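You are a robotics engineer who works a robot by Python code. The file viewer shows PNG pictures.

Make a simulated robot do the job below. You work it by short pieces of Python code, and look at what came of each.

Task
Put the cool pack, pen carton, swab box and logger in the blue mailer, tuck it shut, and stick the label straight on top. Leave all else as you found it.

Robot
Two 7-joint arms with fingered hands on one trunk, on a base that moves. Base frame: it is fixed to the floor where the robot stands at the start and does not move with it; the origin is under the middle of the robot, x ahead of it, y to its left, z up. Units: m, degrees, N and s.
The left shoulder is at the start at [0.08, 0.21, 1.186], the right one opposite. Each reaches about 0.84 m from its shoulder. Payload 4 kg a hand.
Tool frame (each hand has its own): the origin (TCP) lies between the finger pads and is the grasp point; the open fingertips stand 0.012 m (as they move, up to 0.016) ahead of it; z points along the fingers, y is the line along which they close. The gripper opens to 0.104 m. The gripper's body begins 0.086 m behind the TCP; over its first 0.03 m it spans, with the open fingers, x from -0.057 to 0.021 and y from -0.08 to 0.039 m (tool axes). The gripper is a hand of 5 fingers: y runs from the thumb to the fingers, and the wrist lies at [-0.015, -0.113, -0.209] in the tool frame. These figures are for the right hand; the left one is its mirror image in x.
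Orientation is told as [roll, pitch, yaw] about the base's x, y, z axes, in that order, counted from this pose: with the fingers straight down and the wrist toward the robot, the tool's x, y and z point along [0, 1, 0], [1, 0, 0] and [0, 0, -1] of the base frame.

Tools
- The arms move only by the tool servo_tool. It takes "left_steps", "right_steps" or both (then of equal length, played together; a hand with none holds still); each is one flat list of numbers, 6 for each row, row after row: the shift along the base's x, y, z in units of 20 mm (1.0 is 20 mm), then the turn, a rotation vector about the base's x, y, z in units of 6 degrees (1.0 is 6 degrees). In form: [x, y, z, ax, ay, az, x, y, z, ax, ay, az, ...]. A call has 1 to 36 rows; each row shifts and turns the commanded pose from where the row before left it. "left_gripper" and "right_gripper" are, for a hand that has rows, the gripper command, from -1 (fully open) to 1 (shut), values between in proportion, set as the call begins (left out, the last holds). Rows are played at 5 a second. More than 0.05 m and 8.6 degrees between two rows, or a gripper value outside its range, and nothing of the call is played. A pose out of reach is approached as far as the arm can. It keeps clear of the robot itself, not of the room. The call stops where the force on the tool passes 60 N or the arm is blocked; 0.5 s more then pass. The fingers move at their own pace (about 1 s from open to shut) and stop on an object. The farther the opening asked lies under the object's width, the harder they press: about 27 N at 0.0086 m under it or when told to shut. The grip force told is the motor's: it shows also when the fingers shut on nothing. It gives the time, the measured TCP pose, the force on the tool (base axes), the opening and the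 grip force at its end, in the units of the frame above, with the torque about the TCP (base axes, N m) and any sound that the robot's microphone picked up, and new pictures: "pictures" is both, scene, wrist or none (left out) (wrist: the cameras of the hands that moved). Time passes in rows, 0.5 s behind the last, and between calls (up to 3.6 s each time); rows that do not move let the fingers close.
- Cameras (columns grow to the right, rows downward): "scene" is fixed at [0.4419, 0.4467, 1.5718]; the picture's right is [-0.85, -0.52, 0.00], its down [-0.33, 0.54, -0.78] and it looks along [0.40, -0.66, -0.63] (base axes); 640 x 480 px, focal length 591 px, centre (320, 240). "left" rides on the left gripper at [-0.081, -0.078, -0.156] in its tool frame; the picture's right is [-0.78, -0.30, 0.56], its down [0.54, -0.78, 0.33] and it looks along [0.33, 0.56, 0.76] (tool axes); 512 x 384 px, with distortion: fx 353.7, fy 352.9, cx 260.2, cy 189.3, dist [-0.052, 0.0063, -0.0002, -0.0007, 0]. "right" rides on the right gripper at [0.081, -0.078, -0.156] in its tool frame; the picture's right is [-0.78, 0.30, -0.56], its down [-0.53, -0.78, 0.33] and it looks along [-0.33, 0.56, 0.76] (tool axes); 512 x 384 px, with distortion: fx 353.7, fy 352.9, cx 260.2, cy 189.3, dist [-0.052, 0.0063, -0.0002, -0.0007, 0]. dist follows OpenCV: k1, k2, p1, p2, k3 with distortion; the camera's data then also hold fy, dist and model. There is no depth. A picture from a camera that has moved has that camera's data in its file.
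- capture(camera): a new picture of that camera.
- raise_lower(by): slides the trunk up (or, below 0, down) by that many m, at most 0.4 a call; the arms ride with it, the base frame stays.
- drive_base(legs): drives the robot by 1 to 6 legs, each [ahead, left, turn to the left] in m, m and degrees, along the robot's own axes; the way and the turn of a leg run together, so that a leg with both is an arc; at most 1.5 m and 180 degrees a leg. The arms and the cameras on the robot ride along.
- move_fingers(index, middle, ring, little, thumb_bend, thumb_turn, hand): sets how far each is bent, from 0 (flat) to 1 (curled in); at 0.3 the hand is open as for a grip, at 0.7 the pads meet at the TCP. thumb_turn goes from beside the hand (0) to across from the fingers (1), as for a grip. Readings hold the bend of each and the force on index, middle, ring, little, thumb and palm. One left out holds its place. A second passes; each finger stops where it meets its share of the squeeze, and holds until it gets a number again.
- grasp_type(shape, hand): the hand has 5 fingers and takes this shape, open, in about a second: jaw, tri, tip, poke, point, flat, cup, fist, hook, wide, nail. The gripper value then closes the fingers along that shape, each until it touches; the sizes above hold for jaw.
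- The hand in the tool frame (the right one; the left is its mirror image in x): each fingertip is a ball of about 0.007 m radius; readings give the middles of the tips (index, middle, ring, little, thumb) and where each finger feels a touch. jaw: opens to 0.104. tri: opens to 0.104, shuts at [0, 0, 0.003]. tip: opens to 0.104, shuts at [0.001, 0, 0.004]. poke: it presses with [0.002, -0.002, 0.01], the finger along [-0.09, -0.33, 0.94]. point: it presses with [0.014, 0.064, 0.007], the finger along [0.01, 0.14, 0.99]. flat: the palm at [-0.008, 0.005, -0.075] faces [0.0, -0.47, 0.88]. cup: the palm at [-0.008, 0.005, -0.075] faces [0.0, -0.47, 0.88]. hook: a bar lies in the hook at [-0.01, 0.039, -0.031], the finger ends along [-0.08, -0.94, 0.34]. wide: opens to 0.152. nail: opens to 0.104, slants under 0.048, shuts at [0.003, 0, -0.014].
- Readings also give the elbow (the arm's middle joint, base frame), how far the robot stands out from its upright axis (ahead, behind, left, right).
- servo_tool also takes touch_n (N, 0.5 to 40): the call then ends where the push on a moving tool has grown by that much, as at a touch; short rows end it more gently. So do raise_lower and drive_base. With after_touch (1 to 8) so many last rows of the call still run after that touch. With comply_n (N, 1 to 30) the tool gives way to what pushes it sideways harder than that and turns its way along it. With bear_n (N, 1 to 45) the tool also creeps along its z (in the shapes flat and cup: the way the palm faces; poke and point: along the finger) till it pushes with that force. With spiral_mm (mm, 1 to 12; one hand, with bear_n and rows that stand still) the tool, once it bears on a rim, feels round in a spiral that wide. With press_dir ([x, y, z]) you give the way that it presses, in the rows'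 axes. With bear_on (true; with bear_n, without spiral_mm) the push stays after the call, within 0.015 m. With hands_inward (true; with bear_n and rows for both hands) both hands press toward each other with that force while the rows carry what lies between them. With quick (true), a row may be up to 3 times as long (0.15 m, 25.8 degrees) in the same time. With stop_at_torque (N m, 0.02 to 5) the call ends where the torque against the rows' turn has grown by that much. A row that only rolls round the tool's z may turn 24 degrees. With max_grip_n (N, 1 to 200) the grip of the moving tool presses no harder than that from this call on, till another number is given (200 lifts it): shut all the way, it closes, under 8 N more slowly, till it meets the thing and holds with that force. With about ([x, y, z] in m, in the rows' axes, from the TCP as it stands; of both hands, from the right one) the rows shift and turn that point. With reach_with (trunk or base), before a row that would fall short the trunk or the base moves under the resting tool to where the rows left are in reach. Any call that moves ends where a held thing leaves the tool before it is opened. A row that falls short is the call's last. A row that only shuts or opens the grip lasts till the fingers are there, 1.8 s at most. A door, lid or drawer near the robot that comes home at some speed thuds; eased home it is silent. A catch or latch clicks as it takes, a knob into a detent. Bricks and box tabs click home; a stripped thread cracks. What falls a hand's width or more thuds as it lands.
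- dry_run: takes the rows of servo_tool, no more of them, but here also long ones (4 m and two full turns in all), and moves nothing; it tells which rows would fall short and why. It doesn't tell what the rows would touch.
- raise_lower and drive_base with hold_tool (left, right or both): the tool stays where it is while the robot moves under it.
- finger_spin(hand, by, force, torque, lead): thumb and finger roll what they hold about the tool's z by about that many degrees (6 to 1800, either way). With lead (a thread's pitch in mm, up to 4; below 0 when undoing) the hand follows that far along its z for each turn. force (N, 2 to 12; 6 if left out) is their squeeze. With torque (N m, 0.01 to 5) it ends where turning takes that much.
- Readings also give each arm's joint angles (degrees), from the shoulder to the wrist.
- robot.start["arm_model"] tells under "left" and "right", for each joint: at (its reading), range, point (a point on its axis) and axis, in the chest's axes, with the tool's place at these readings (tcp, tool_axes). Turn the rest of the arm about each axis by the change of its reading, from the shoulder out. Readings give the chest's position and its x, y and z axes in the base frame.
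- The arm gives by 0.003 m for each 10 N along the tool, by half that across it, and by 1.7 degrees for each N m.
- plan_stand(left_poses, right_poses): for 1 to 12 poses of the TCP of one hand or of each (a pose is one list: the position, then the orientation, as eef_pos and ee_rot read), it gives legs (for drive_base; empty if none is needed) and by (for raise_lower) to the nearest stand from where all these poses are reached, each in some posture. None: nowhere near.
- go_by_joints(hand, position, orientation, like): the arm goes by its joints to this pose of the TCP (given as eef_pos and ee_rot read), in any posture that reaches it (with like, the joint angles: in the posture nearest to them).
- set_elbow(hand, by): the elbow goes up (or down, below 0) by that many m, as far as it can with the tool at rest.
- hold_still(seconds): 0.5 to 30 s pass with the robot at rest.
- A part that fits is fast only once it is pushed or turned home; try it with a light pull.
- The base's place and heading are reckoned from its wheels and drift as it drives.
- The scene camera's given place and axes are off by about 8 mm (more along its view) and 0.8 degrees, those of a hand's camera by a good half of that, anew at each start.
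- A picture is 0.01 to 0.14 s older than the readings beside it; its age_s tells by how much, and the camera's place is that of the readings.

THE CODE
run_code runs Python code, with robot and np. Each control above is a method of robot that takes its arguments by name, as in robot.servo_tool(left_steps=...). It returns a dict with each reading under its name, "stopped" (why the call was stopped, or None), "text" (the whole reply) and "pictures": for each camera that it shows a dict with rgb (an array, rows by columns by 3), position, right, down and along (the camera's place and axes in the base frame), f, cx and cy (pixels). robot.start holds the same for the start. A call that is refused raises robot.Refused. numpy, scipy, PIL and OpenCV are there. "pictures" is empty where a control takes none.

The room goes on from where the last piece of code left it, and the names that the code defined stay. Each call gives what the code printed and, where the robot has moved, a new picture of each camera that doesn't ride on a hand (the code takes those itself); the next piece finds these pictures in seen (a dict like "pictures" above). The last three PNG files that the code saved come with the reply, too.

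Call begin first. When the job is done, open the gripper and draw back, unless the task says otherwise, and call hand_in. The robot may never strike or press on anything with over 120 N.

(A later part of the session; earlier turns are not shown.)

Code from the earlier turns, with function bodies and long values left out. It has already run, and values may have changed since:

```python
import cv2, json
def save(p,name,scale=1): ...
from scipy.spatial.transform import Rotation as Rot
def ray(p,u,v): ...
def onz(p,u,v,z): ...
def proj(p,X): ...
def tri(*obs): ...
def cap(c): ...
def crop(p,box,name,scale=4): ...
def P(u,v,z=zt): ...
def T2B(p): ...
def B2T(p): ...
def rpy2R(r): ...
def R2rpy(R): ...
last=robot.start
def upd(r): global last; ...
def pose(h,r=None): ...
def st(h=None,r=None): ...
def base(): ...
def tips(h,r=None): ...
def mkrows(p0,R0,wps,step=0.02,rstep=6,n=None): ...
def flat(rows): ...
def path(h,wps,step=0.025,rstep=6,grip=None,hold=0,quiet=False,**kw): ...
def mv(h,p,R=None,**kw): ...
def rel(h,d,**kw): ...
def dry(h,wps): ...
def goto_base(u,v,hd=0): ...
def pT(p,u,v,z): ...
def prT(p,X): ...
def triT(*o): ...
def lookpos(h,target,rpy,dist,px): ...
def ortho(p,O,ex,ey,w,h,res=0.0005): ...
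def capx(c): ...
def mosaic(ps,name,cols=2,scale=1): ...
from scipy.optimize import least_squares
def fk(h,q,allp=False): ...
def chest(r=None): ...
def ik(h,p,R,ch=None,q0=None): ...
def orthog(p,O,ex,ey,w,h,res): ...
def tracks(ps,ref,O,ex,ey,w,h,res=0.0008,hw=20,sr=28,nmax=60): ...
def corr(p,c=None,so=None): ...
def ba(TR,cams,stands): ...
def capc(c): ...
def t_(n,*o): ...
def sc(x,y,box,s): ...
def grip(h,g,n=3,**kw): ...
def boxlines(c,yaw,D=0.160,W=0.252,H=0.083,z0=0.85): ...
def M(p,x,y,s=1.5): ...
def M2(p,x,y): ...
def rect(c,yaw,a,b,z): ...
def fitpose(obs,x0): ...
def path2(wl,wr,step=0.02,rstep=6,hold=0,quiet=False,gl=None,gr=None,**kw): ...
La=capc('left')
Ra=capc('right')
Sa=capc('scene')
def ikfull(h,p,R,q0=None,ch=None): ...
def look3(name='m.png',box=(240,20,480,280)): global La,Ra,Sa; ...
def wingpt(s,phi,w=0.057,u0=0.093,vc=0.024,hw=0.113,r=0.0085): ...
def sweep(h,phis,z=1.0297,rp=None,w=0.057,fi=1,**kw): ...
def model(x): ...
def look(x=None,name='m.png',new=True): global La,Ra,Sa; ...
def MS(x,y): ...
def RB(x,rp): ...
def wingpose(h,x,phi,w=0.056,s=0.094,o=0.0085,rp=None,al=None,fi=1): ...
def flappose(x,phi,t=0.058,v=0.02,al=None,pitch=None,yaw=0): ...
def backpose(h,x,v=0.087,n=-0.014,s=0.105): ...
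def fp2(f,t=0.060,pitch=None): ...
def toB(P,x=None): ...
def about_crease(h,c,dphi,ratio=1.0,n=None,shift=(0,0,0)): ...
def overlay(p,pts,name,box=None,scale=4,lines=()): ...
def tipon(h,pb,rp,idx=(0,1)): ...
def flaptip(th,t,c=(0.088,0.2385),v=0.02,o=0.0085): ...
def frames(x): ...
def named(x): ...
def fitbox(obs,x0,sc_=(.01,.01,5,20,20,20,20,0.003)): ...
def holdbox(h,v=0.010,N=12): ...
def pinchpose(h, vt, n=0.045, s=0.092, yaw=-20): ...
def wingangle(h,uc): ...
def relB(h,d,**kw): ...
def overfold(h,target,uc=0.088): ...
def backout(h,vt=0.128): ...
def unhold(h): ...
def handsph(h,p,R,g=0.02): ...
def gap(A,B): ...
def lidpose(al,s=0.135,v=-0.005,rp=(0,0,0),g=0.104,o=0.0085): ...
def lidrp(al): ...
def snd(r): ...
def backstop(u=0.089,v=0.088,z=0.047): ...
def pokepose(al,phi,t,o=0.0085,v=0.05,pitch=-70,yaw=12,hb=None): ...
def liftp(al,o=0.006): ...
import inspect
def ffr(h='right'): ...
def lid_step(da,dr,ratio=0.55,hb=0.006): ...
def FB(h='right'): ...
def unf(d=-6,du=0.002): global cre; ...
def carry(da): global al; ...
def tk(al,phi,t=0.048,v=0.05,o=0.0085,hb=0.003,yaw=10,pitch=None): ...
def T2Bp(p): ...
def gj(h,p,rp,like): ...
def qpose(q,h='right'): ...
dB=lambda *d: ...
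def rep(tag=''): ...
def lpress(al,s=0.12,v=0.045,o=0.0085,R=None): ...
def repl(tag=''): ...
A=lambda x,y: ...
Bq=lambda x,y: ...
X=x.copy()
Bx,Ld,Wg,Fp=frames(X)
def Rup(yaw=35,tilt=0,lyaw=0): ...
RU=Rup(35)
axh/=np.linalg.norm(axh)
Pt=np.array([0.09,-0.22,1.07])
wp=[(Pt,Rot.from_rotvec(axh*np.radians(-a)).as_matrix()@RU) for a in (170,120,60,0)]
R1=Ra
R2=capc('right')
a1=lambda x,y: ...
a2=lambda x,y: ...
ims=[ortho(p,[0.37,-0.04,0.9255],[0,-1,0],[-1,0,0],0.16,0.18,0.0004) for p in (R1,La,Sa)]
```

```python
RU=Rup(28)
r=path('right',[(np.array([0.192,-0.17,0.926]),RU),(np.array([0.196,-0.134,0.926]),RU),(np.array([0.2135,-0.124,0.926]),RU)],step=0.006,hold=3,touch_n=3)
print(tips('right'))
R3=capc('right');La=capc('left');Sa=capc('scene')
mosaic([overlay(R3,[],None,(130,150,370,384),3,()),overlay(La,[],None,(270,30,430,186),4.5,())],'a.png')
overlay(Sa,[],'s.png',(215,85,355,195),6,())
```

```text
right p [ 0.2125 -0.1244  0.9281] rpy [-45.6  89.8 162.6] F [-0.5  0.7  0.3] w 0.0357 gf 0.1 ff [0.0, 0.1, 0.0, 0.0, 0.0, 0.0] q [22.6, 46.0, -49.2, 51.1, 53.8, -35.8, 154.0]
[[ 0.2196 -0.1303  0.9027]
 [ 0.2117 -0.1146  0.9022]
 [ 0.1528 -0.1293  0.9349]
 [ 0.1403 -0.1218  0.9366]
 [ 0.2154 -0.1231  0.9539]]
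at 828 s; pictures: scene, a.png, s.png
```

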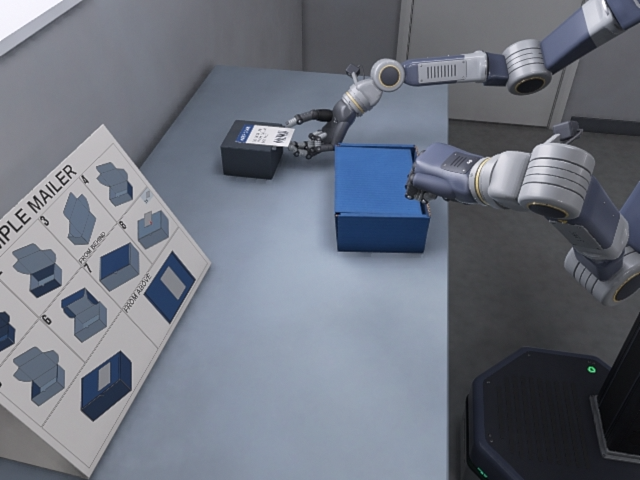

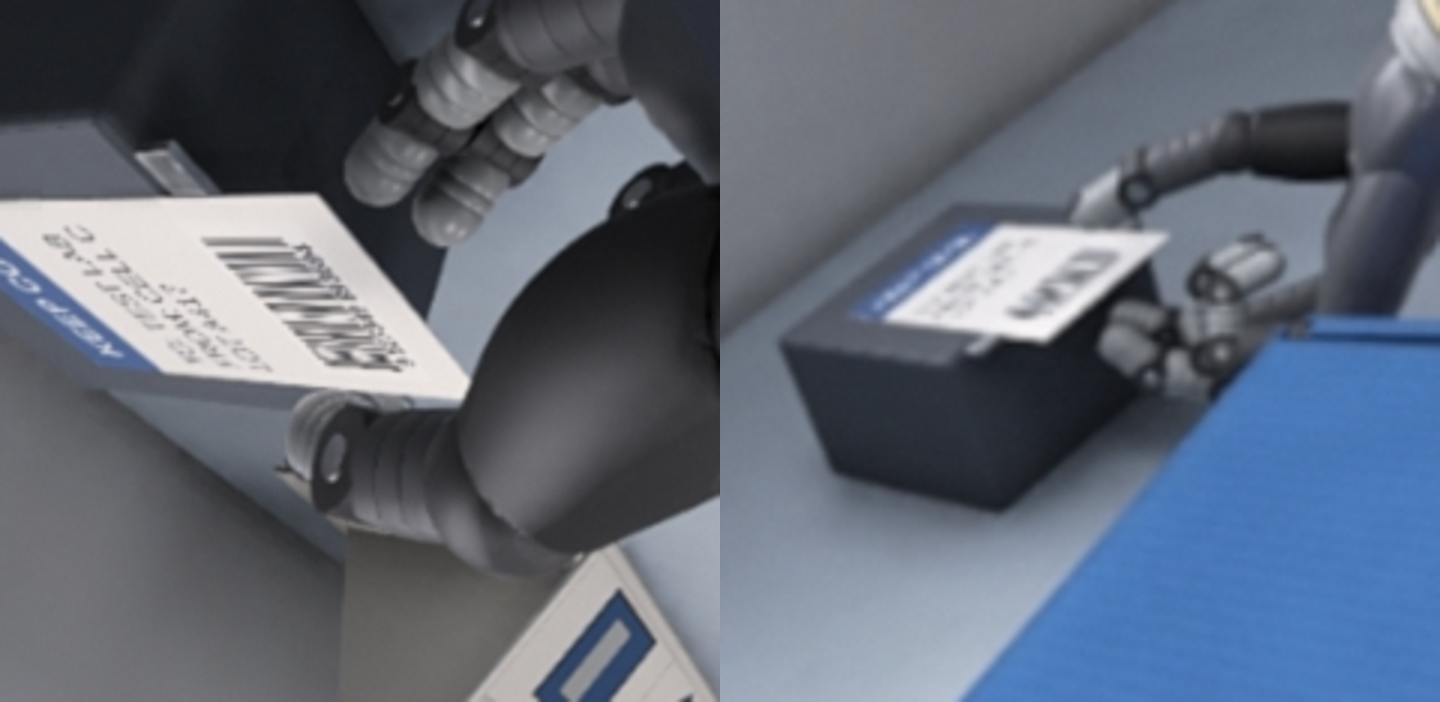

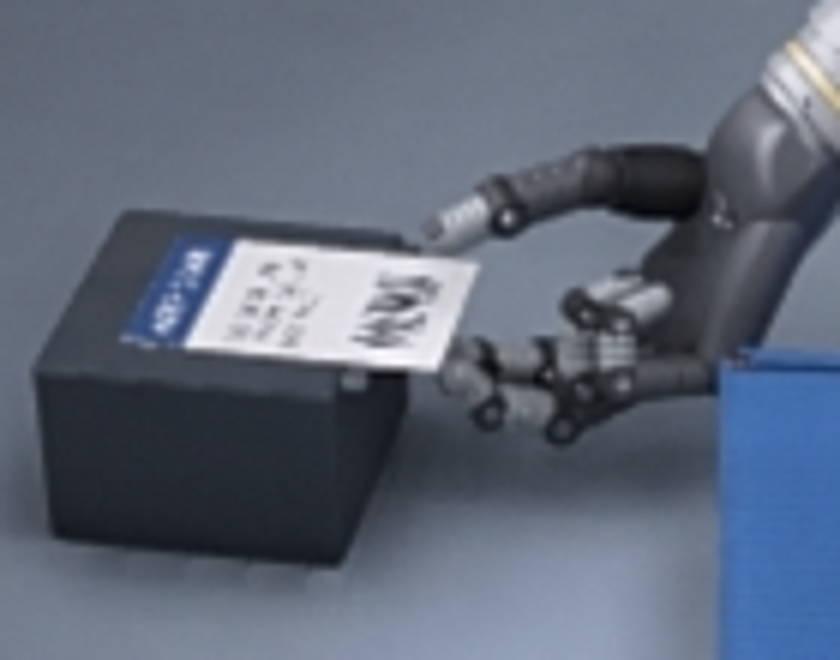

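```python
a3=lambda x,y:(R3,130+(x+0.5)/3-0.5,150+(y+0.5)/3-0.5)
t_('nearR',a1(737,433),a2(507,547),a3(319,194));t_('bar',a1(585,374),a2(430,511),a3(171,142))
path('right',[(np.array([0.2155,-0.124,0.9262]),RU)],hold=3)
grip('right',0.7,4,max_grip_n=10)
print(tips('right'))
grip('right',1,8,max_grip_n=10)
print(tips('right'),last.get('right_touch'))
def lk():
    global Ra,La,Sa
    Ra=capc('right');La=capc('left');Sa=capc('scene')
    mosaic([overlay(Ra,[],None,(30,120,370,384),2.5,()),overlay(La,[],None,(270,10,470,186),3.75,())],'a.png')
    overlay(Sa,[],'s.png',(215,85,355,195),6,())
lk()
```

```text
nearR [ 0.208  -0.1563  0.9267] [0.0007, 0.0018, 0.0012]
bar [ 0.2335 -0.1672  0.9228] [0.0008, 0.0016, 0.001]
right p [ 0.2157 -0.1249  0.926 ] rpy [-47.7  89.6 160.5] F [ 0.1 -0.  -0.3] w 0.0357 gf 0.0 ff [0.1, 0.1, 0.1, 0.1, 0.0, 0.0] q [21.9, 46.5, -48.9, 49.7, 54.6, -35.2, 153.2]
right p [ 0.2158 -0.125   0.9255] rpy [-42.6  89.7 165.6] F [ 0.2  0.3 -0.7] w 0.014 gf 0.0 ff [0.0, 0.0, 0.0, 0.0, 0.0, 0.0] q [21.9, 46.5, -48.9, 49.6, 54.6, -35.2, 153.2]
[[ 0.2237 -0.131   0.9101]
 [ 0.2149 -0.1153  0.9119]
 [ 0.1545 -0.1292  0.9328]
 [ 0.1437 -0.1224  0.9342]
 [ 0.219  -0.123   0.944 ]]
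right p [ 0.2158 -0.1249  0.9257] rpy [-44.7  89.7 163.5] F [-0.1  0.4  0.7] w 0.0 gf 9.9 ff [4.9, 4.4, 0.1, 0.0, 9.4, 0.0] q [21.9, 46.5, -48.9, 49.7, 54.6, -35.2, 153.2]
[[ 0.223  -0.1307  0.9206]
 [ 0.2152 -0.1154  0.92  ]
 [ 0.147  -0.1339  0.9323]
 [ 0.1367 -0.1252  0.9318]
 [ 0.2182 -0.1233  0.9304]] [[0.0092, -0.0004, 0.0033], [-0.0104, 0.0014, 0.0022], None, None, [0.0007, 0.0001, 0.0034]]
at 833 s; pictures: scene, a.png, s.png
```

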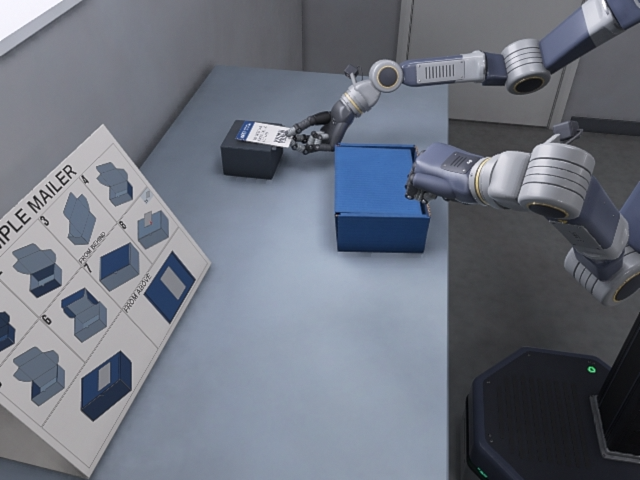

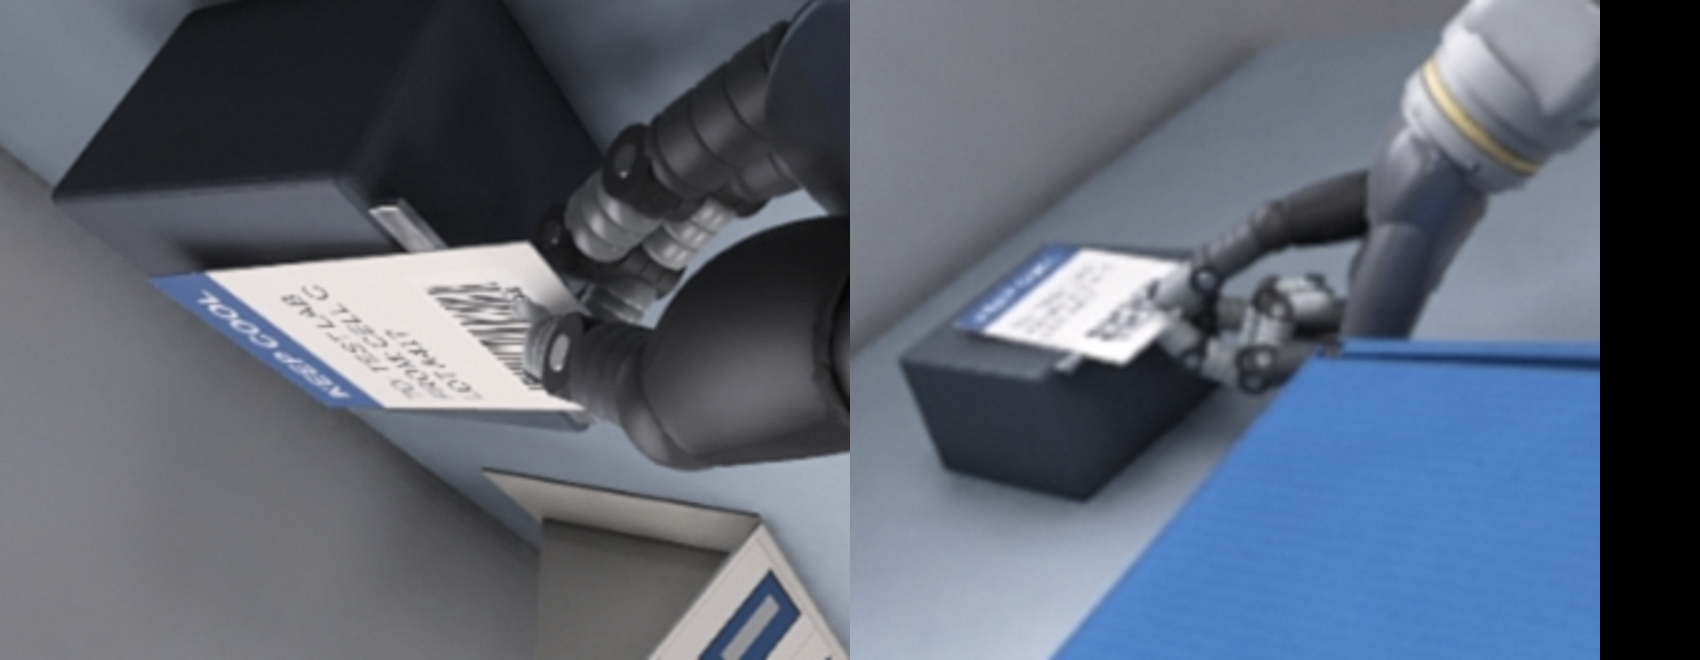

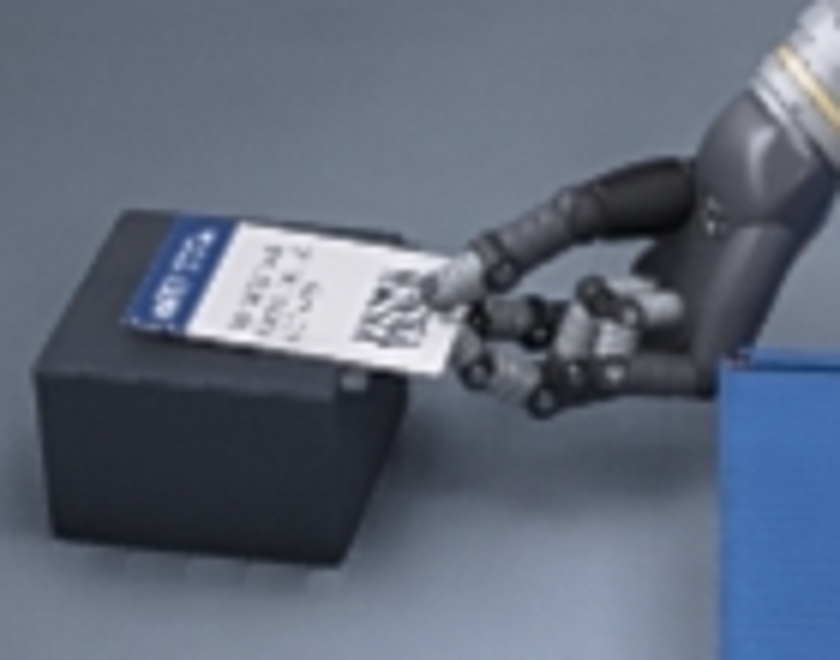

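```python
p,R=pose('right')
path('right',[(p+[-0.003,0,0.012],R),(p+[-0.01,0,0.08],R)],step=0.006,hold=3)
print(last.get('right_touch'))
lk()
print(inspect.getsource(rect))
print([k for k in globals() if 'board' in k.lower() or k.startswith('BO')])
```

```text
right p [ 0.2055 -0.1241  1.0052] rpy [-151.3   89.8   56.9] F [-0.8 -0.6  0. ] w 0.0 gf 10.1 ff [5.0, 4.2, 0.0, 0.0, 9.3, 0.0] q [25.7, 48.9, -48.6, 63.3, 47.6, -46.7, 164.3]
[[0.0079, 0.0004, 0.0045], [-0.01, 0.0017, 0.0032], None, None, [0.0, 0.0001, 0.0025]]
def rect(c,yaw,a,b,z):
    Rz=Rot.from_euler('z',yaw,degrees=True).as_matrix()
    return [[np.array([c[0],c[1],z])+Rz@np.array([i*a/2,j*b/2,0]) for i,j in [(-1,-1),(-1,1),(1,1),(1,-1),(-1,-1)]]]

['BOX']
at 837 s; pictures: scene, a.png, s.png
```

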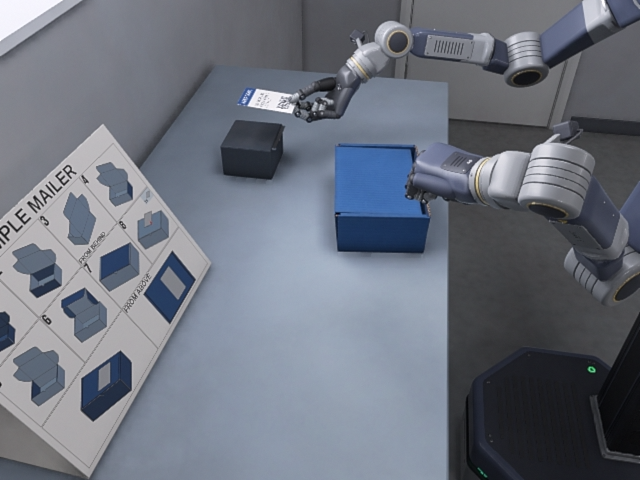

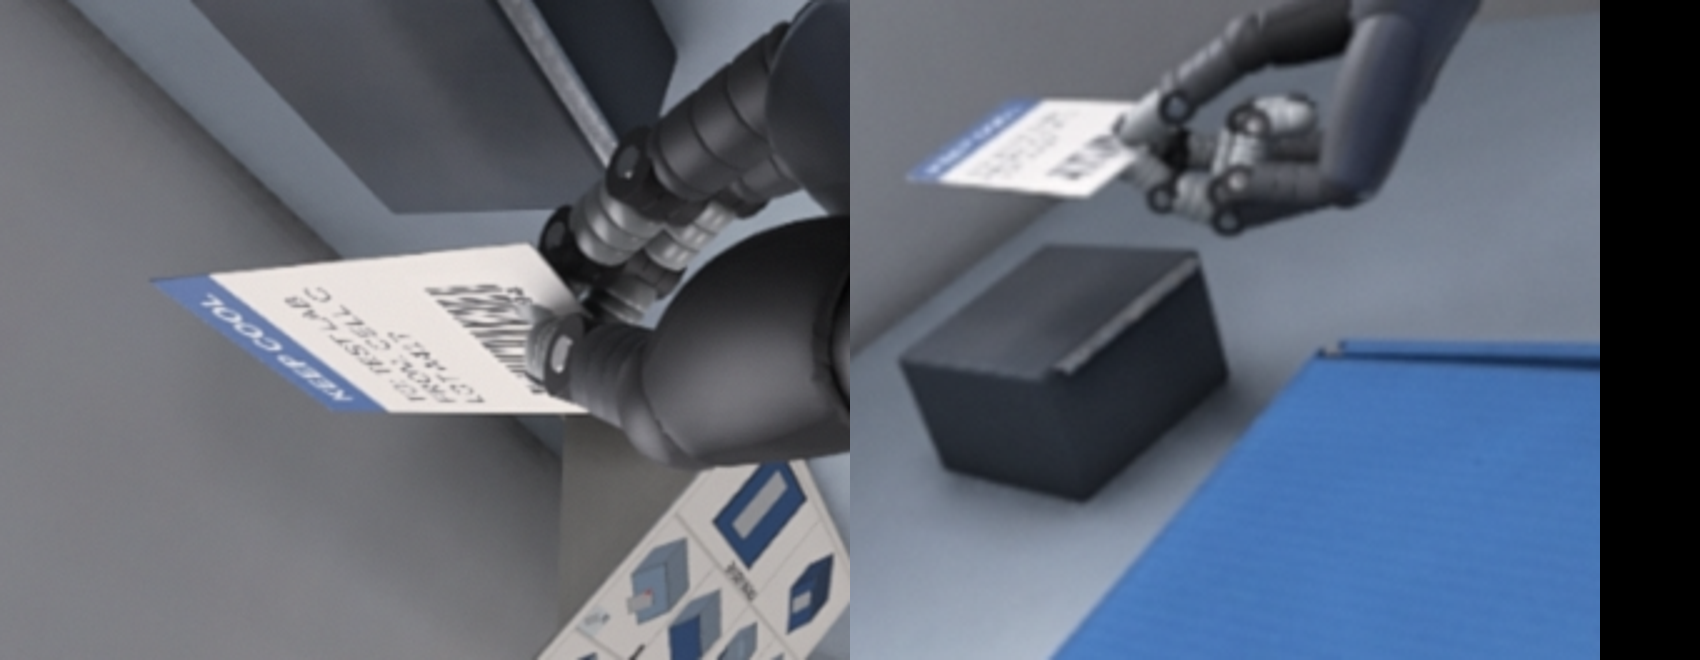

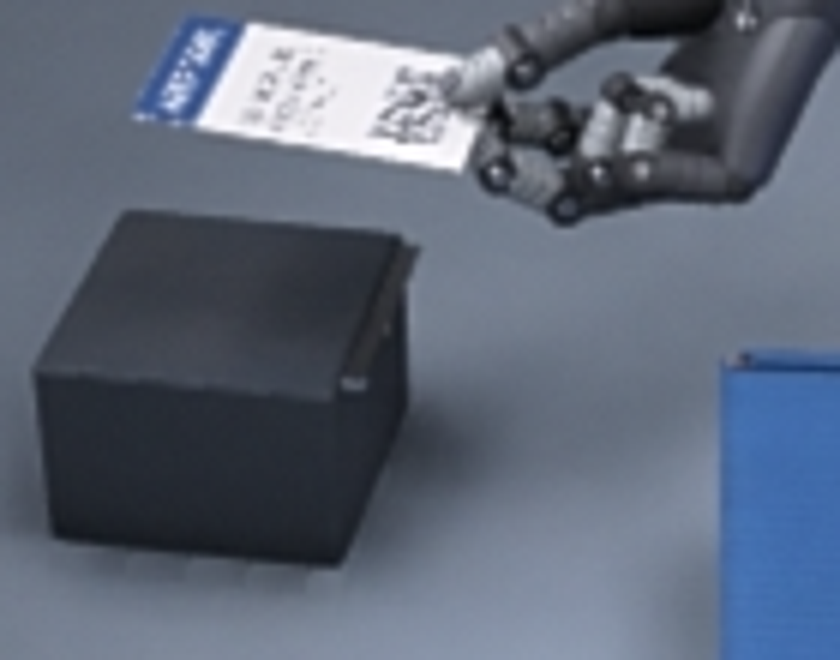

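```python
def cr(p,ox,oy,s,x0=0): return lambda x,y:(p,ox+(x-x0+0.5)/s-0.5,oy+(y+0.5)/s-0.5)
LLn,LWd=0.115,0.076
def lcorn(c,R,L=None,W=None):
    L=L or LLn;W=W or LWd
    return {n:c+R@np.array([a*L/2,b*W/2,0]) for n,(a,b) in dict(fL=(1,1),fR=(1,-1),nR=(-1,-1),nL=(-1,1)).items()}
def fitlab(obs,c0,e0=(0,0,0),size=False):
    def f(x):
        d=lcorn(x[:3],Rot.from_euler('xyz',x[3:6],degrees=True).as_matrix(),*((x[6],x[7]) if size else (None,None)))
        return np.concatenate([prT(p,d[n])-[u,v] for n,(p,u,v) in obs])
    x0=np.r_[c0,e0,[LLn,LWd]] if size else np.r_[c0,e0]
    s=least_squares(f,x0,x_scale=np.array([.001]*3+[1]*3+[.001]*2)[:len(x0)]);print('label',s.x.round(4),'res',s.fun.round(1));return s.x
r_=cr(Ra,30,120,2.5);l_=cr(La,270,10,3.75,850);s_=cr(Sa,215,85,6)
obs=[('fR',r_(150,280)),('nR',r_(527,243)),('fL',r_(333,411)),('fL',l_(906,181)),('fR',l_(1008,99)),('nL',l_(1087,197)),('fL',s_(135,118)),('fR',s_(186,14)),('nL',s_(461,172))]
fitlab(obs,[0.256,-0.118,1.01],size=True)
xl=fitlab(obs,[0.256,-0.118,1.01])
p,R=pose('right');LH=(R.T@(xl[:3]-p),R.T@Rot.from_euler('xyz',xl[3:6],degrees=True).as_matrix());print(LH[0])
pb=lookpos('left',[0.27,0.42,0.97],[-10,-55,25],0.33,(370,190));print(pb,ikfull('left',pb,[-10,-55,25]))
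```

```text
label [ 0.2567 -0.1138  1.0095 -0.3853 -4.9454  0.5625  0.1164  0.0766] res [ 0.1  0.4 -0.3  0.1 -0.1 -0.2 -0.7 -0.9  1.2  0.4  0.1  0.1 -0.8  0.2  0.5  0.9  0.9  0.5]
label [ 0.2568 -0.1139  1.0094 -0.3866 -5.2605  0.3315] res [ 0.6  0.7 -0.6  0.  -0.3 -0.4 -0.3 -1.1  1.5  0.3 -0.2  0.3 -0.5  0.   0.9  0.9  0.5  0.5]
[ 0.0152 -0.0041  0.05  ]
[0.1079 0.4285 0.987 ] (array([ 12.,  17.,  17.,  78.,  79., -12., -78.]), 0.0, 'elbow', array([-0.384,  0.232,  0.972]), 'wrist', array([-0.123,  0.375,  1.014]))
at 837 s; pictures: none, as the robot has not moved
```

```python
c1=pT(Sa,211,265,0.85);c2=pT(Sa,90,478,0.85);print(c1,c2)
rp=[-10,-65,10]
tg=c1+np.array([0.03,0.07,0.09])
pb=lookpos('left',tg,rp,0.30,(370,170));print(tg,pb,ikfull('left',pb,rp))
r=dry('left',[(pb,rpy2R(rp))])
```

```text
[0.287  0.2294 0.85  ] [0.3112 0.6475 0.85  ]
[0.317  0.2994 0.94  ] [0.1917 0.3603 0.9183] (array([   1.,   40.,   61.,   33.,   99.,  -51., -139.]), 0.0, 'elbow', array([-0.267,  0.209,  1.028]), 'wrist', array([-0.048,  0.369,  0.9  ]))
every row is in reach
left fingertips at the last pose, as now bent (base frame): [[0.898, -0.035, 0.918], [0.85, -0.042, 0.934], [0.836, -0.031, 0.934], [0.826, -0.022, 0.933], [0.861, -0.054, 0.933]]
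at 837 s; pictures: scene
```

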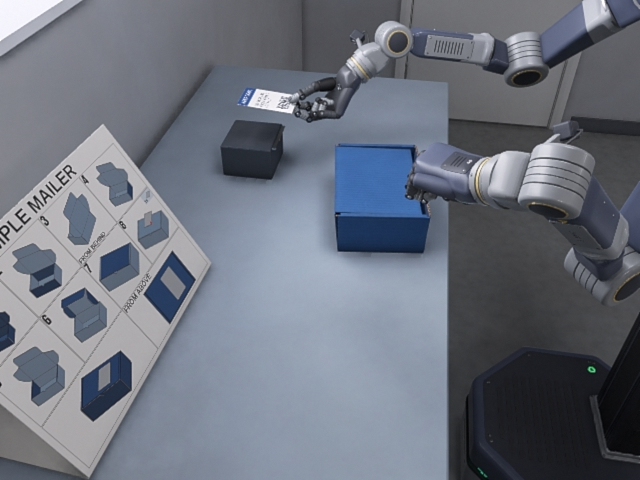

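```python
rp=[-5,-25,-15]
pb=lookpos('left',tg,rp,0.32,(370,150));print(tg,pb,ikfull('left',pb,rp))
if pb[2]>0.96 and pb[0]<0.2:
    path('left',[(pb,rp)],hold=2)
    Lb=capc('left');overlay(Lb,[],'a.png',(200,0,512,300),3.3,())
```

```text
[0.317  0.2994 0.94  ] [0.2151 0.412  1.0014] (array([ 27.,  64.,   7.,  27.,  48., -56., -62.]), 0.0, 'elbow', array([-0.219,  0.339,  1.115]), 'wrist', array([0.04 , 0.49 , 1.139]))
at 837 s; pictures: none, as the robot has not moved
```

```python
pb=lookpos('left',tg,rp,0.37,(370,150));print(pb)
path('left',[(pb,rp)],hold=2)
Lb=capc('left');overlay(Lb,[],'a.png',(230,20,490,260),4,())
```

```text
[0.1754 0.4252 1.0289]
left p [0.176  0.4252 1.0273] rpy [ -5.4 -24.7 -14.9] F [ 0.3  0.4 -0.1] w 0.0 gf 0.1 ff [0.0, 0.0, 0.0, 0.0, 0.0, 0.1] q [28.3, 58.2, 10.6, 44.1, 43.2, -66.6, -55.9]
at 840 s; pictures: scene, a.png
```

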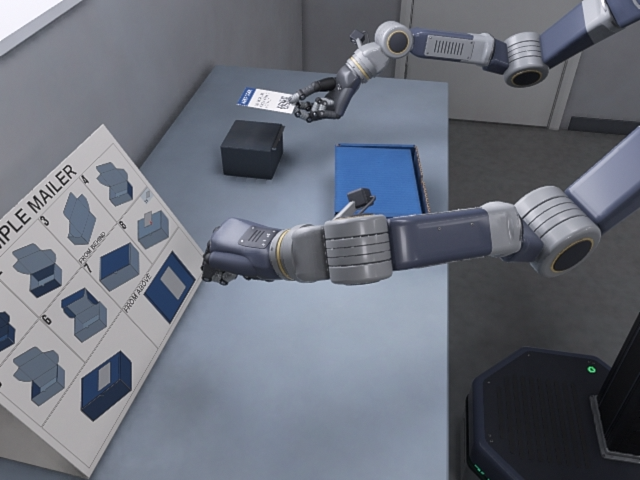

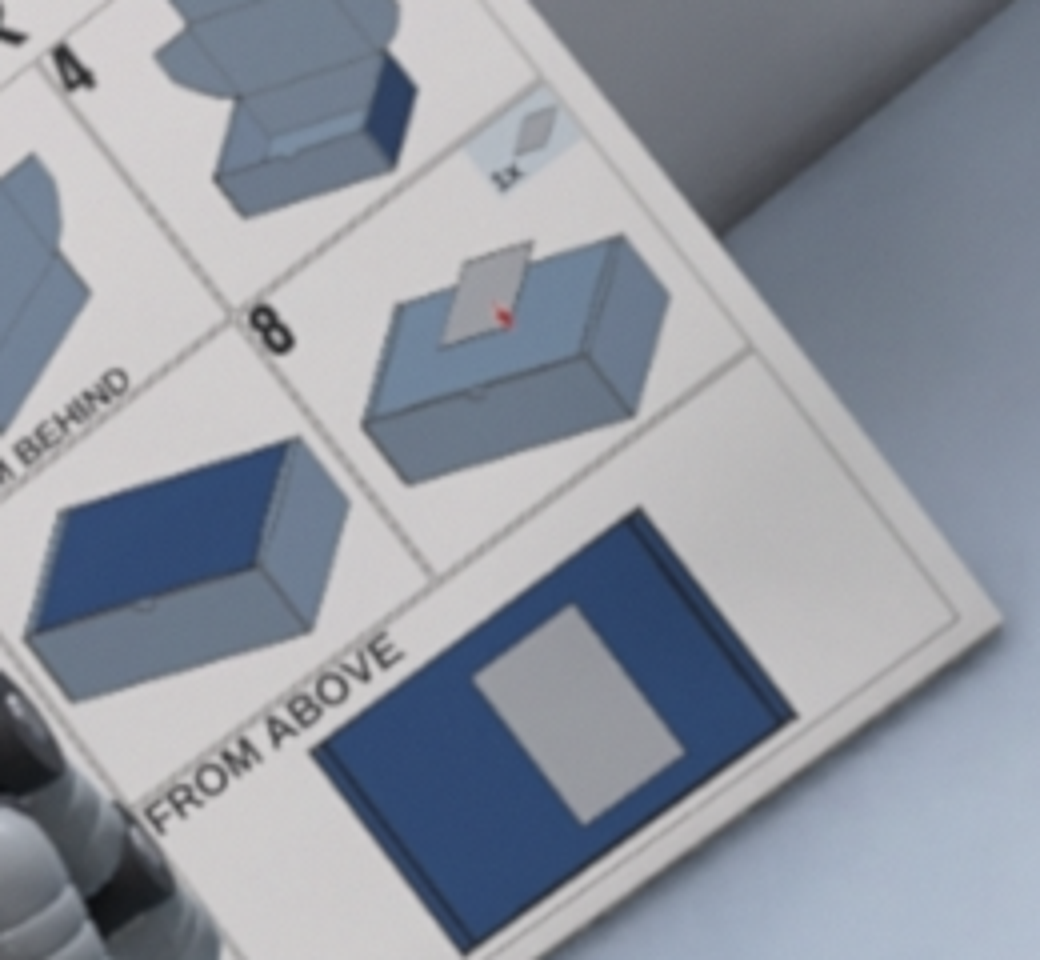

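```python
Hm=cv2.getPerspectiveTransform(np.float32([[312,751],[640,508],[797,717],[465,955]]),np.float32([[0.0795,0.125],[0.0795,-0.125],[-0.0795,-0.125],[-0.0795,0.125]]))
q=cv2.perspectiveTransform(np.float32([[[472,678],[574,602],[686,752],[586,827]]]),Hm)[0];print(q,q.mean(0))
LLn,LWd=0.116,0.0765
def labpose(tilt,dz=0.0,u0=0.002,v0=-0.019):
    # tool pose for the label with its far edge dz above the lid, near end raised by tilt
    Rl_=Rot.from_euler('z',X[2],degrees=True).as_matrix()@Rot.from_euler('y',tilt,degrees=True).as_matrix()
    far=Bx(u0+LLn/2,v0,0.0872+dz);c=far-Rl_@np.array([LLn/2,0,0])
    R=Rl_@LH[1].T;return c-R@LH[0],R
for t in (8,12,16):
    p,R=labpose(t);print(t,toB(p),ikfull('right',p,R))
    print('  finger joints',[toB(p+R@np.array(a)).round(3) for a in [(0.009,0.012,0.003),(0.009,0.027,-0.018),(0.009,0.042,-0.04),(-0.011,0.042,-0.04),(-0.045,0.038,-0.035),(0.009,0.045,-0.085)]])
p,R=labpose(12,0.06)
r=dry('right',[(p,R),labpose(12)])
```

```text
[[ 0.0569  0.0183]
 [ 0.0573 -0.0593]
 [-0.0573 -0.059 ]
 [-0.0588  0.0172]] [-0.0005 -0.0207]
8 [-0.0484 -0.0289  0.1029] (array([ 35.,  11., -54., 107.,  24., -74., 170.]), 0.0, 'elbow', array([-0.427, -0.235,  0.969]), 'wrist', array([-0.18 , -0.131,  1.105]))
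  finger joints [array([-0.044, -0.035,  0.09 ]), array([-0.066, -0.045,  0.079]), array([-0.088, -0.055,  0.069]), array([-0.097, -0.038,  0.071]), array([-0.108, -0.005,  0.078]), array([-0.128, -0.076,  0.075])]
12 [-0.047  -0.0289  0.1104] (array([ 20.,  14., -39., 107.,  25., -81., 172.]), 0.0, 'elbow', array([-0.405, -0.227,  0.97 ]), 'wrist', array([-0.169, -0.125,  1.127]))
  finger joints [array([-0.044, -0.035,  0.097]), array([-0.066, -0.045,  0.088]), array([-0.089, -0.055,  0.079]), array([-0.098, -0.038,  0.082]), array([-0.108, -0.005,  0.09 ]), array([-0.128, -0.076,  0.088])]
16 [-0.0451 -0.0289  0.1178] (array([  5.,  17., -22., 105.,  24., -89., 172.]), 0.0, 'elbow', array([-0.386, -0.209,  0.973]), 'wrist', array([-0.153, -0.123,  1.143]))
  finger joints [array([-0.043, -0.035,  0.104]), array([-0.066, -0.045,  0.097]), array([-0.089, -0.055,  0.09 ]), array([-0.098, -0.038,  0.093]), array([-0.107, -0.005,  0.101]), array([-0.128, -0.076,  0.101])]
every row is in reach
right fingertips at the last pose, as now bent (base frame): [[0.835, -0.472, 0.954], [0.819, -0.463, 0.955], [0.776, -0.51, 0.986], [0.763, -0.508, 0.99], [0.829, -0.466, 0.966]]
at 840 s; pictures: scene
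```

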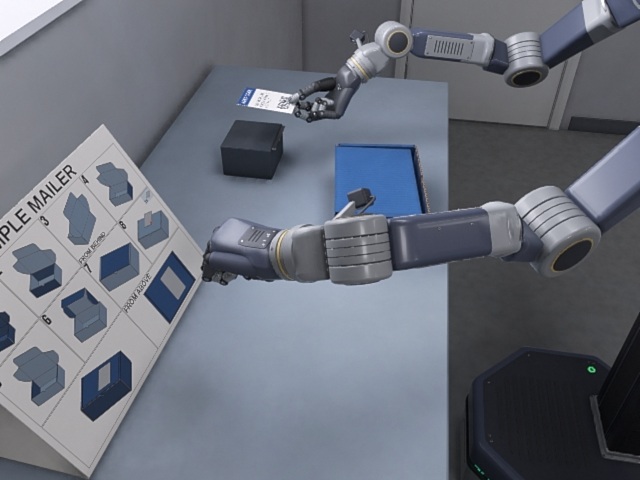

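```python
U0,V0=0.003,-0.0205
pA=labpose(10,0.07,U0,V0);pB=labpose(18,0.03,U0,V0);pC=labpose(18,0.010,U0,V0)
r=dry('right',[pA,pB,pC,labpose(18,0,U0,V0),(labpose(18,0,U0,V0)[0]+dB(-0.04,0,0),pC[1])])
if 'every row' in r['text']:
    path('right',[pA,pB],step=0.015,rstep=4,hold=2,touch_n=4)
    print(last.get('right_touch'))
    Rl=RB(X,[-40,-5,-25])
    path('left',[(np.array([0.05,0.25,1.05]),RB(X,[-25,-15,-25])),(Bx(0.03,0.09,0.16),Rl)],hold=2)
    look(X)
```

```text
every row is in reach
right fingertips at the last pose, as now bent (base frame): [[0.803, -0.491, 0.965], [0.788, -0.483, 0.967], [0.748, -0.528, 1.004], [0.735, -0.526, 1.009], [0.799, -0.485, 0.977]]
right p [-0.0271 -0.0193  1.0015] rpy [ -28.6   66.8 -172.2] F [-0.1 -0.3  0.4] w 0.0 gf 9.9 ff [4.9, 4.4, 0.0, 0.0, 9.3, 0.0] q [-8.5, 22.0, -6.0, 106.7, 22.1, -99.2, 172.4]
[[0.0091, -0.0009, 0.0034], [-0.0092, -0.0004, 0.0026], None, None, [-0.0006, -0.0012, 0.003]]
left p [0.0238 0.1107 1.0085] rpy [-40.   -5.2 -16.3] F [-0.3 -0.1  0.4] w 0.0 gf 0.1 ff [0.1, 0.1, 0.1, 0.1, 0.0, 0.0] q [3.9, 31.6, 7.4, 84.8, 45.3, -86.7, -5.2]
at 857 s; pictures: scene, m.png, s.png
```

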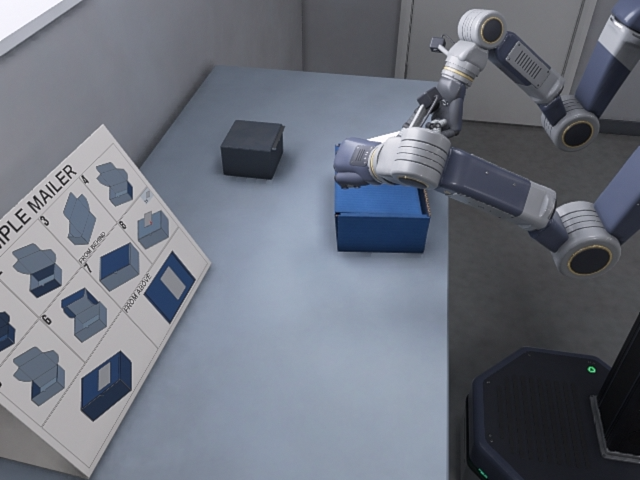

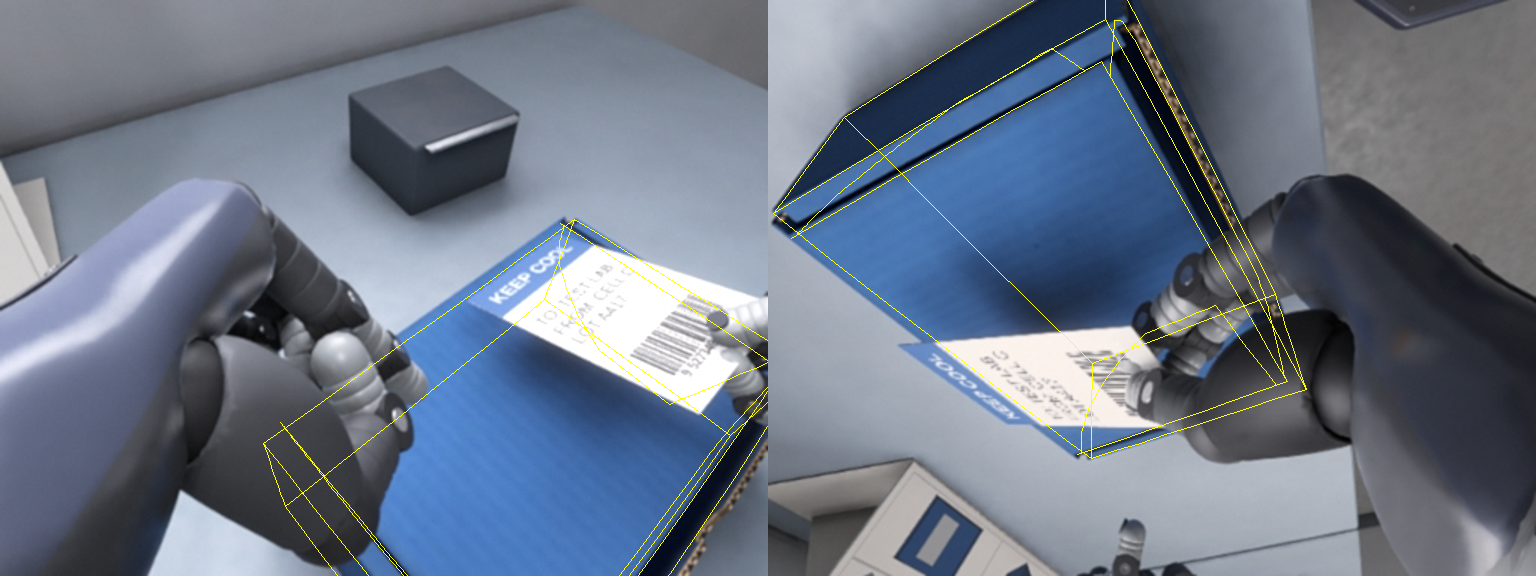

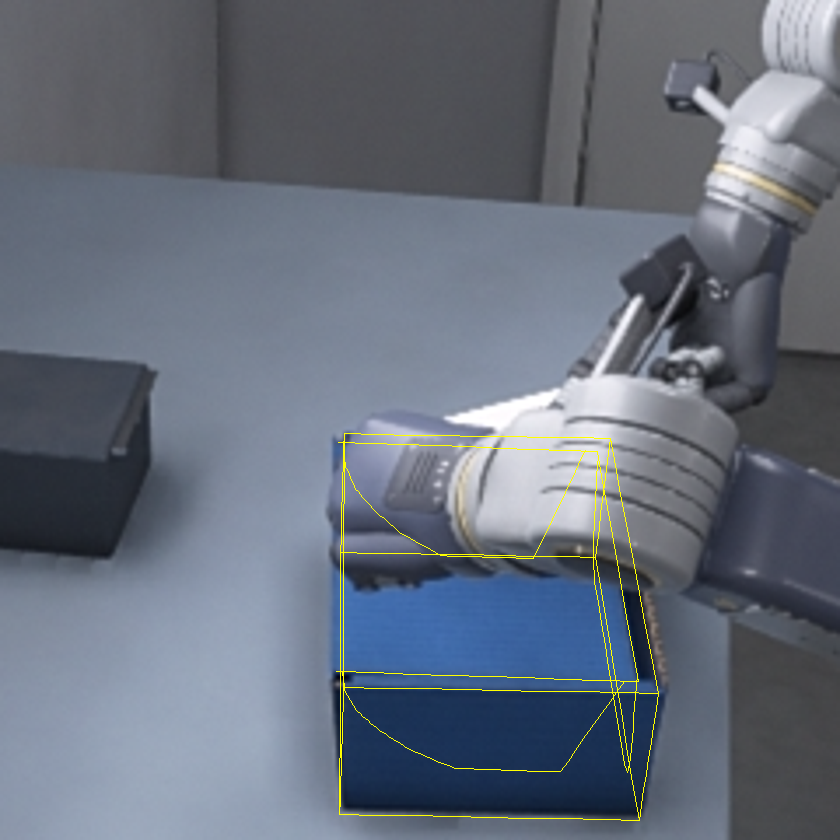

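```python
path('right',[pC],step=0.006,hold=3,touch_n=3)
p,R=pose('right');print('pose err',p-pC[0],Rot.from_matrix(R@pC[1].T).as_rotvec(degrees=True))
La=capc('left');Ra=capc('right')
def labnow():
    p,R=pose('right');d=lcorn(p+R@LH[0],R@LH[1]);return d
d=labnow()
overlay(La,list(d.values()),'a.png',(250,130,512,384),4,())
overlay(Ra,list(d.values()),'b.png',(0,0,330,330),3.2,())
```

```text
right p [-0.0289 -0.0204  0.9814] rpy [ -28.7   66.8 -172.3] F [ 0.7 -0.2  0.6] w 0.0 gf 9.7 ff [5.2, 4.4, 0.0, 0.0, 9.5, 0.0] q [-8.3, 19.1, -5.9, 105.4, 21.6, -95.5, 170.6]
pose err [-0.0003 -0.0006 -0.0001] [-0.1983  0.0174 -0.1274]
at 859 s; pictures: scene, a.png, b.png
```

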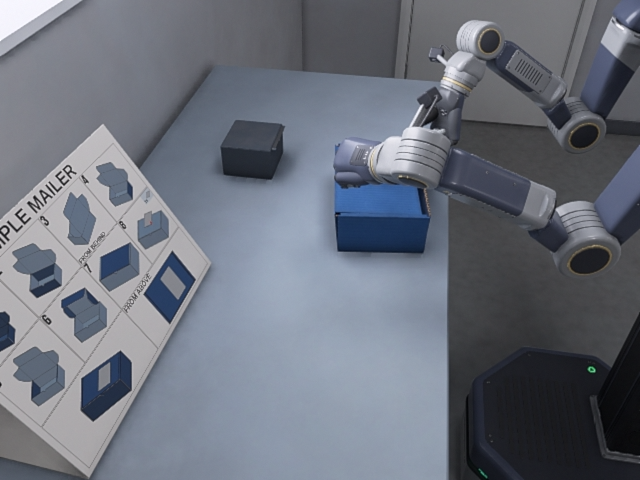

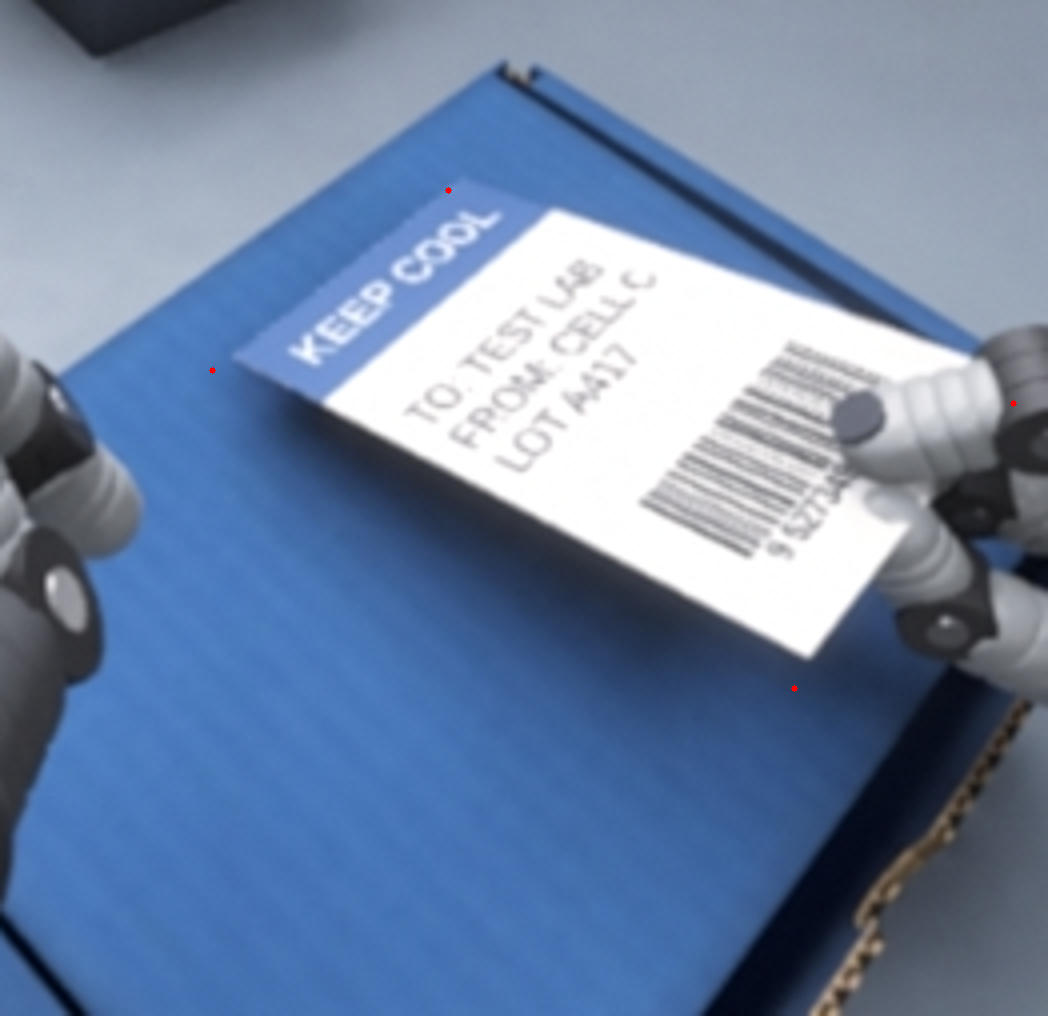

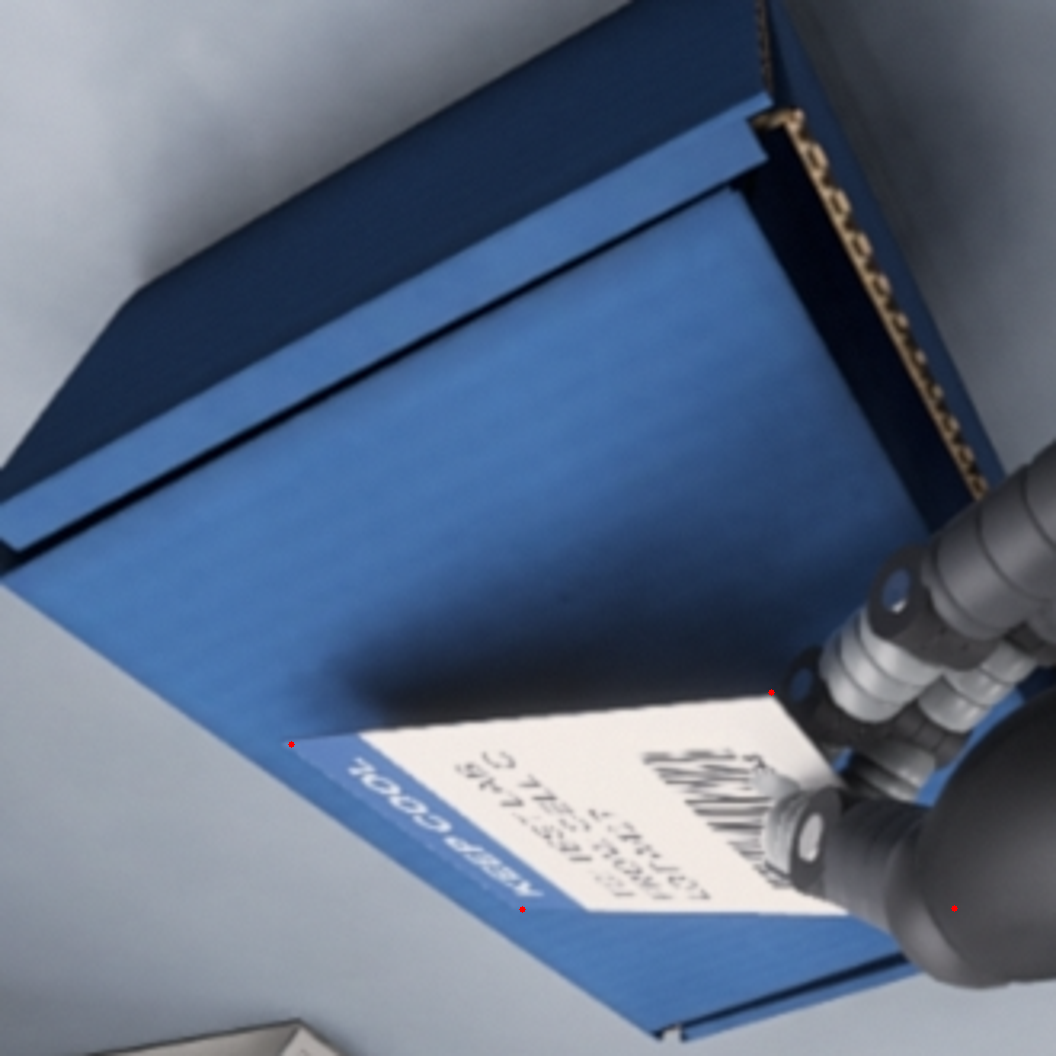

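```python
l_=cr(La,250,130,4);r_=cr(Ra,0,0,3.2)
_lc=lcorn
def lcorn(c,R,L=None,W=None):
    d=_lc(c,R,L,W);f=0.2
    d['bL']=d['fL']*(1-f)+d['nL']*f;d['bR']=d['fR']*(1-f)+d['nR']*f;return d
obs=[('fL',l_(231,356)),('fR',l_(463,178)),('nL',l_(808,660)),('bL',l_(324,403)),('bR',l_(555,208)),('fR',r_(283,741)),('nR',r_(771,696)),('fL',r_(520,910)),('bR',r_(357,732)),('bL',r_(588,910))]
c0=pose('right')[0]+pose('right')[1]@LH[0]
xl=fitlab(obs,c0,(0,18,9));print('box frame',toB(xl[:3]),toB(c0))
# lid edges, as headings in the table frame
def hd(p1,p2,z1,z2):
    a=pT(*p1,z1);b=pT(*p2,z2);d=b-a;return np.degrees(np.arctan2(d[1],d[0])).round(2),toB(a).round(4),toB(b).round(4)
print('back edge L',hd(l_(495,66),l_(66,371),0.9368,0.9368))
print('back edge R',hd(r_(2,585),r_(655,1036),0.9368,0.9368))
print('lid front L',hd(l_(945,672),l_(700,1010),0.934,0.934))
print('lid front R',hd(r_(737,190),r_(927,530),0.934,0.934))
print('side wall inner R',hd(r_(766,160),r_(20,549),0.935,0.935))
print('side wall outer R',hd(r_(765,92),r_(3,500),0.935,0.935))
print('label far L',hd(l_(463,178),l_(231,356),0.947,0.947),hd(l_(555,208),l_(324,403),0.954,0.954))
print('label far R',hd(r_(283,741),r_(520,910),0.947,0.947),hd(r_(357,732),r_(588,910),0.954,0.954))
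```

```text
label [ 0.0175 -0.0064  0.9679  0.0372 18.9058  8.1149] res [-0.7 -0.   0.5  0.7  1.8  1.5 -1.4  0.1  0.3  1.3 -0.7 -0.4 -0.8  0.6 -1.8 -0.2 -0.   0.4 -0.3  0.4]
box frame [ 0.0046 -0.0242  0.1179] [ 0.0055 -0.0212  0.115 ]
back edge L (np.float64(98.79), array([ 0.0844, -0.1152,  0.0868]), array([0.0844, 0.0337, 0.0868]))
back edge R (np.float64(98.44), array([ 0.0831, -0.1136,  0.0868]), array([0.0845, 0.1138, 0.0868]))
lid front L (np.float64(98.33), array([-0.0709, -0.0442,  0.084 ]), array([-0.0703,  0.0409,  0.084 ]))
lid front R (np.float64(97.59), array([-0.0749, -0.1119,  0.084 ]), array([-0.0733, -0.0352,  0.084 ]))
side wall inner R (np.float64(7.69), array([-0.0811, -0.1143,  0.085 ]), array([ 0.0745, -0.1172,  0.085 ]))
side wall outer R (np.float64(7.52), array([-0.0857, -0.123 ,  0.085 ]), array([ 0.0671, -0.1263,  0.085 ]))
label far L (np.float64(98.96), array([ 0.0607, -0.0654,  0.097 ]), array([0.0604, 0.0117, 0.097 ])) (np.float64(99.35), array([ 0.039 , -0.0665,  0.104 ]), array([0.0383, 0.011 , 0.104 ]))
label far R (np.float64(98.71), array([ 0.0612, -0.0609,  0.097 ]), array([0.0613, 0.0171, 0.097 ])) (np.float64(98.24), array([ 0.0394, -0.061 ,  0.104 ]), array([0.0402, 0.0169, 0.104 ]))
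at 859 s; pictures: none, as the robot has not moved
```

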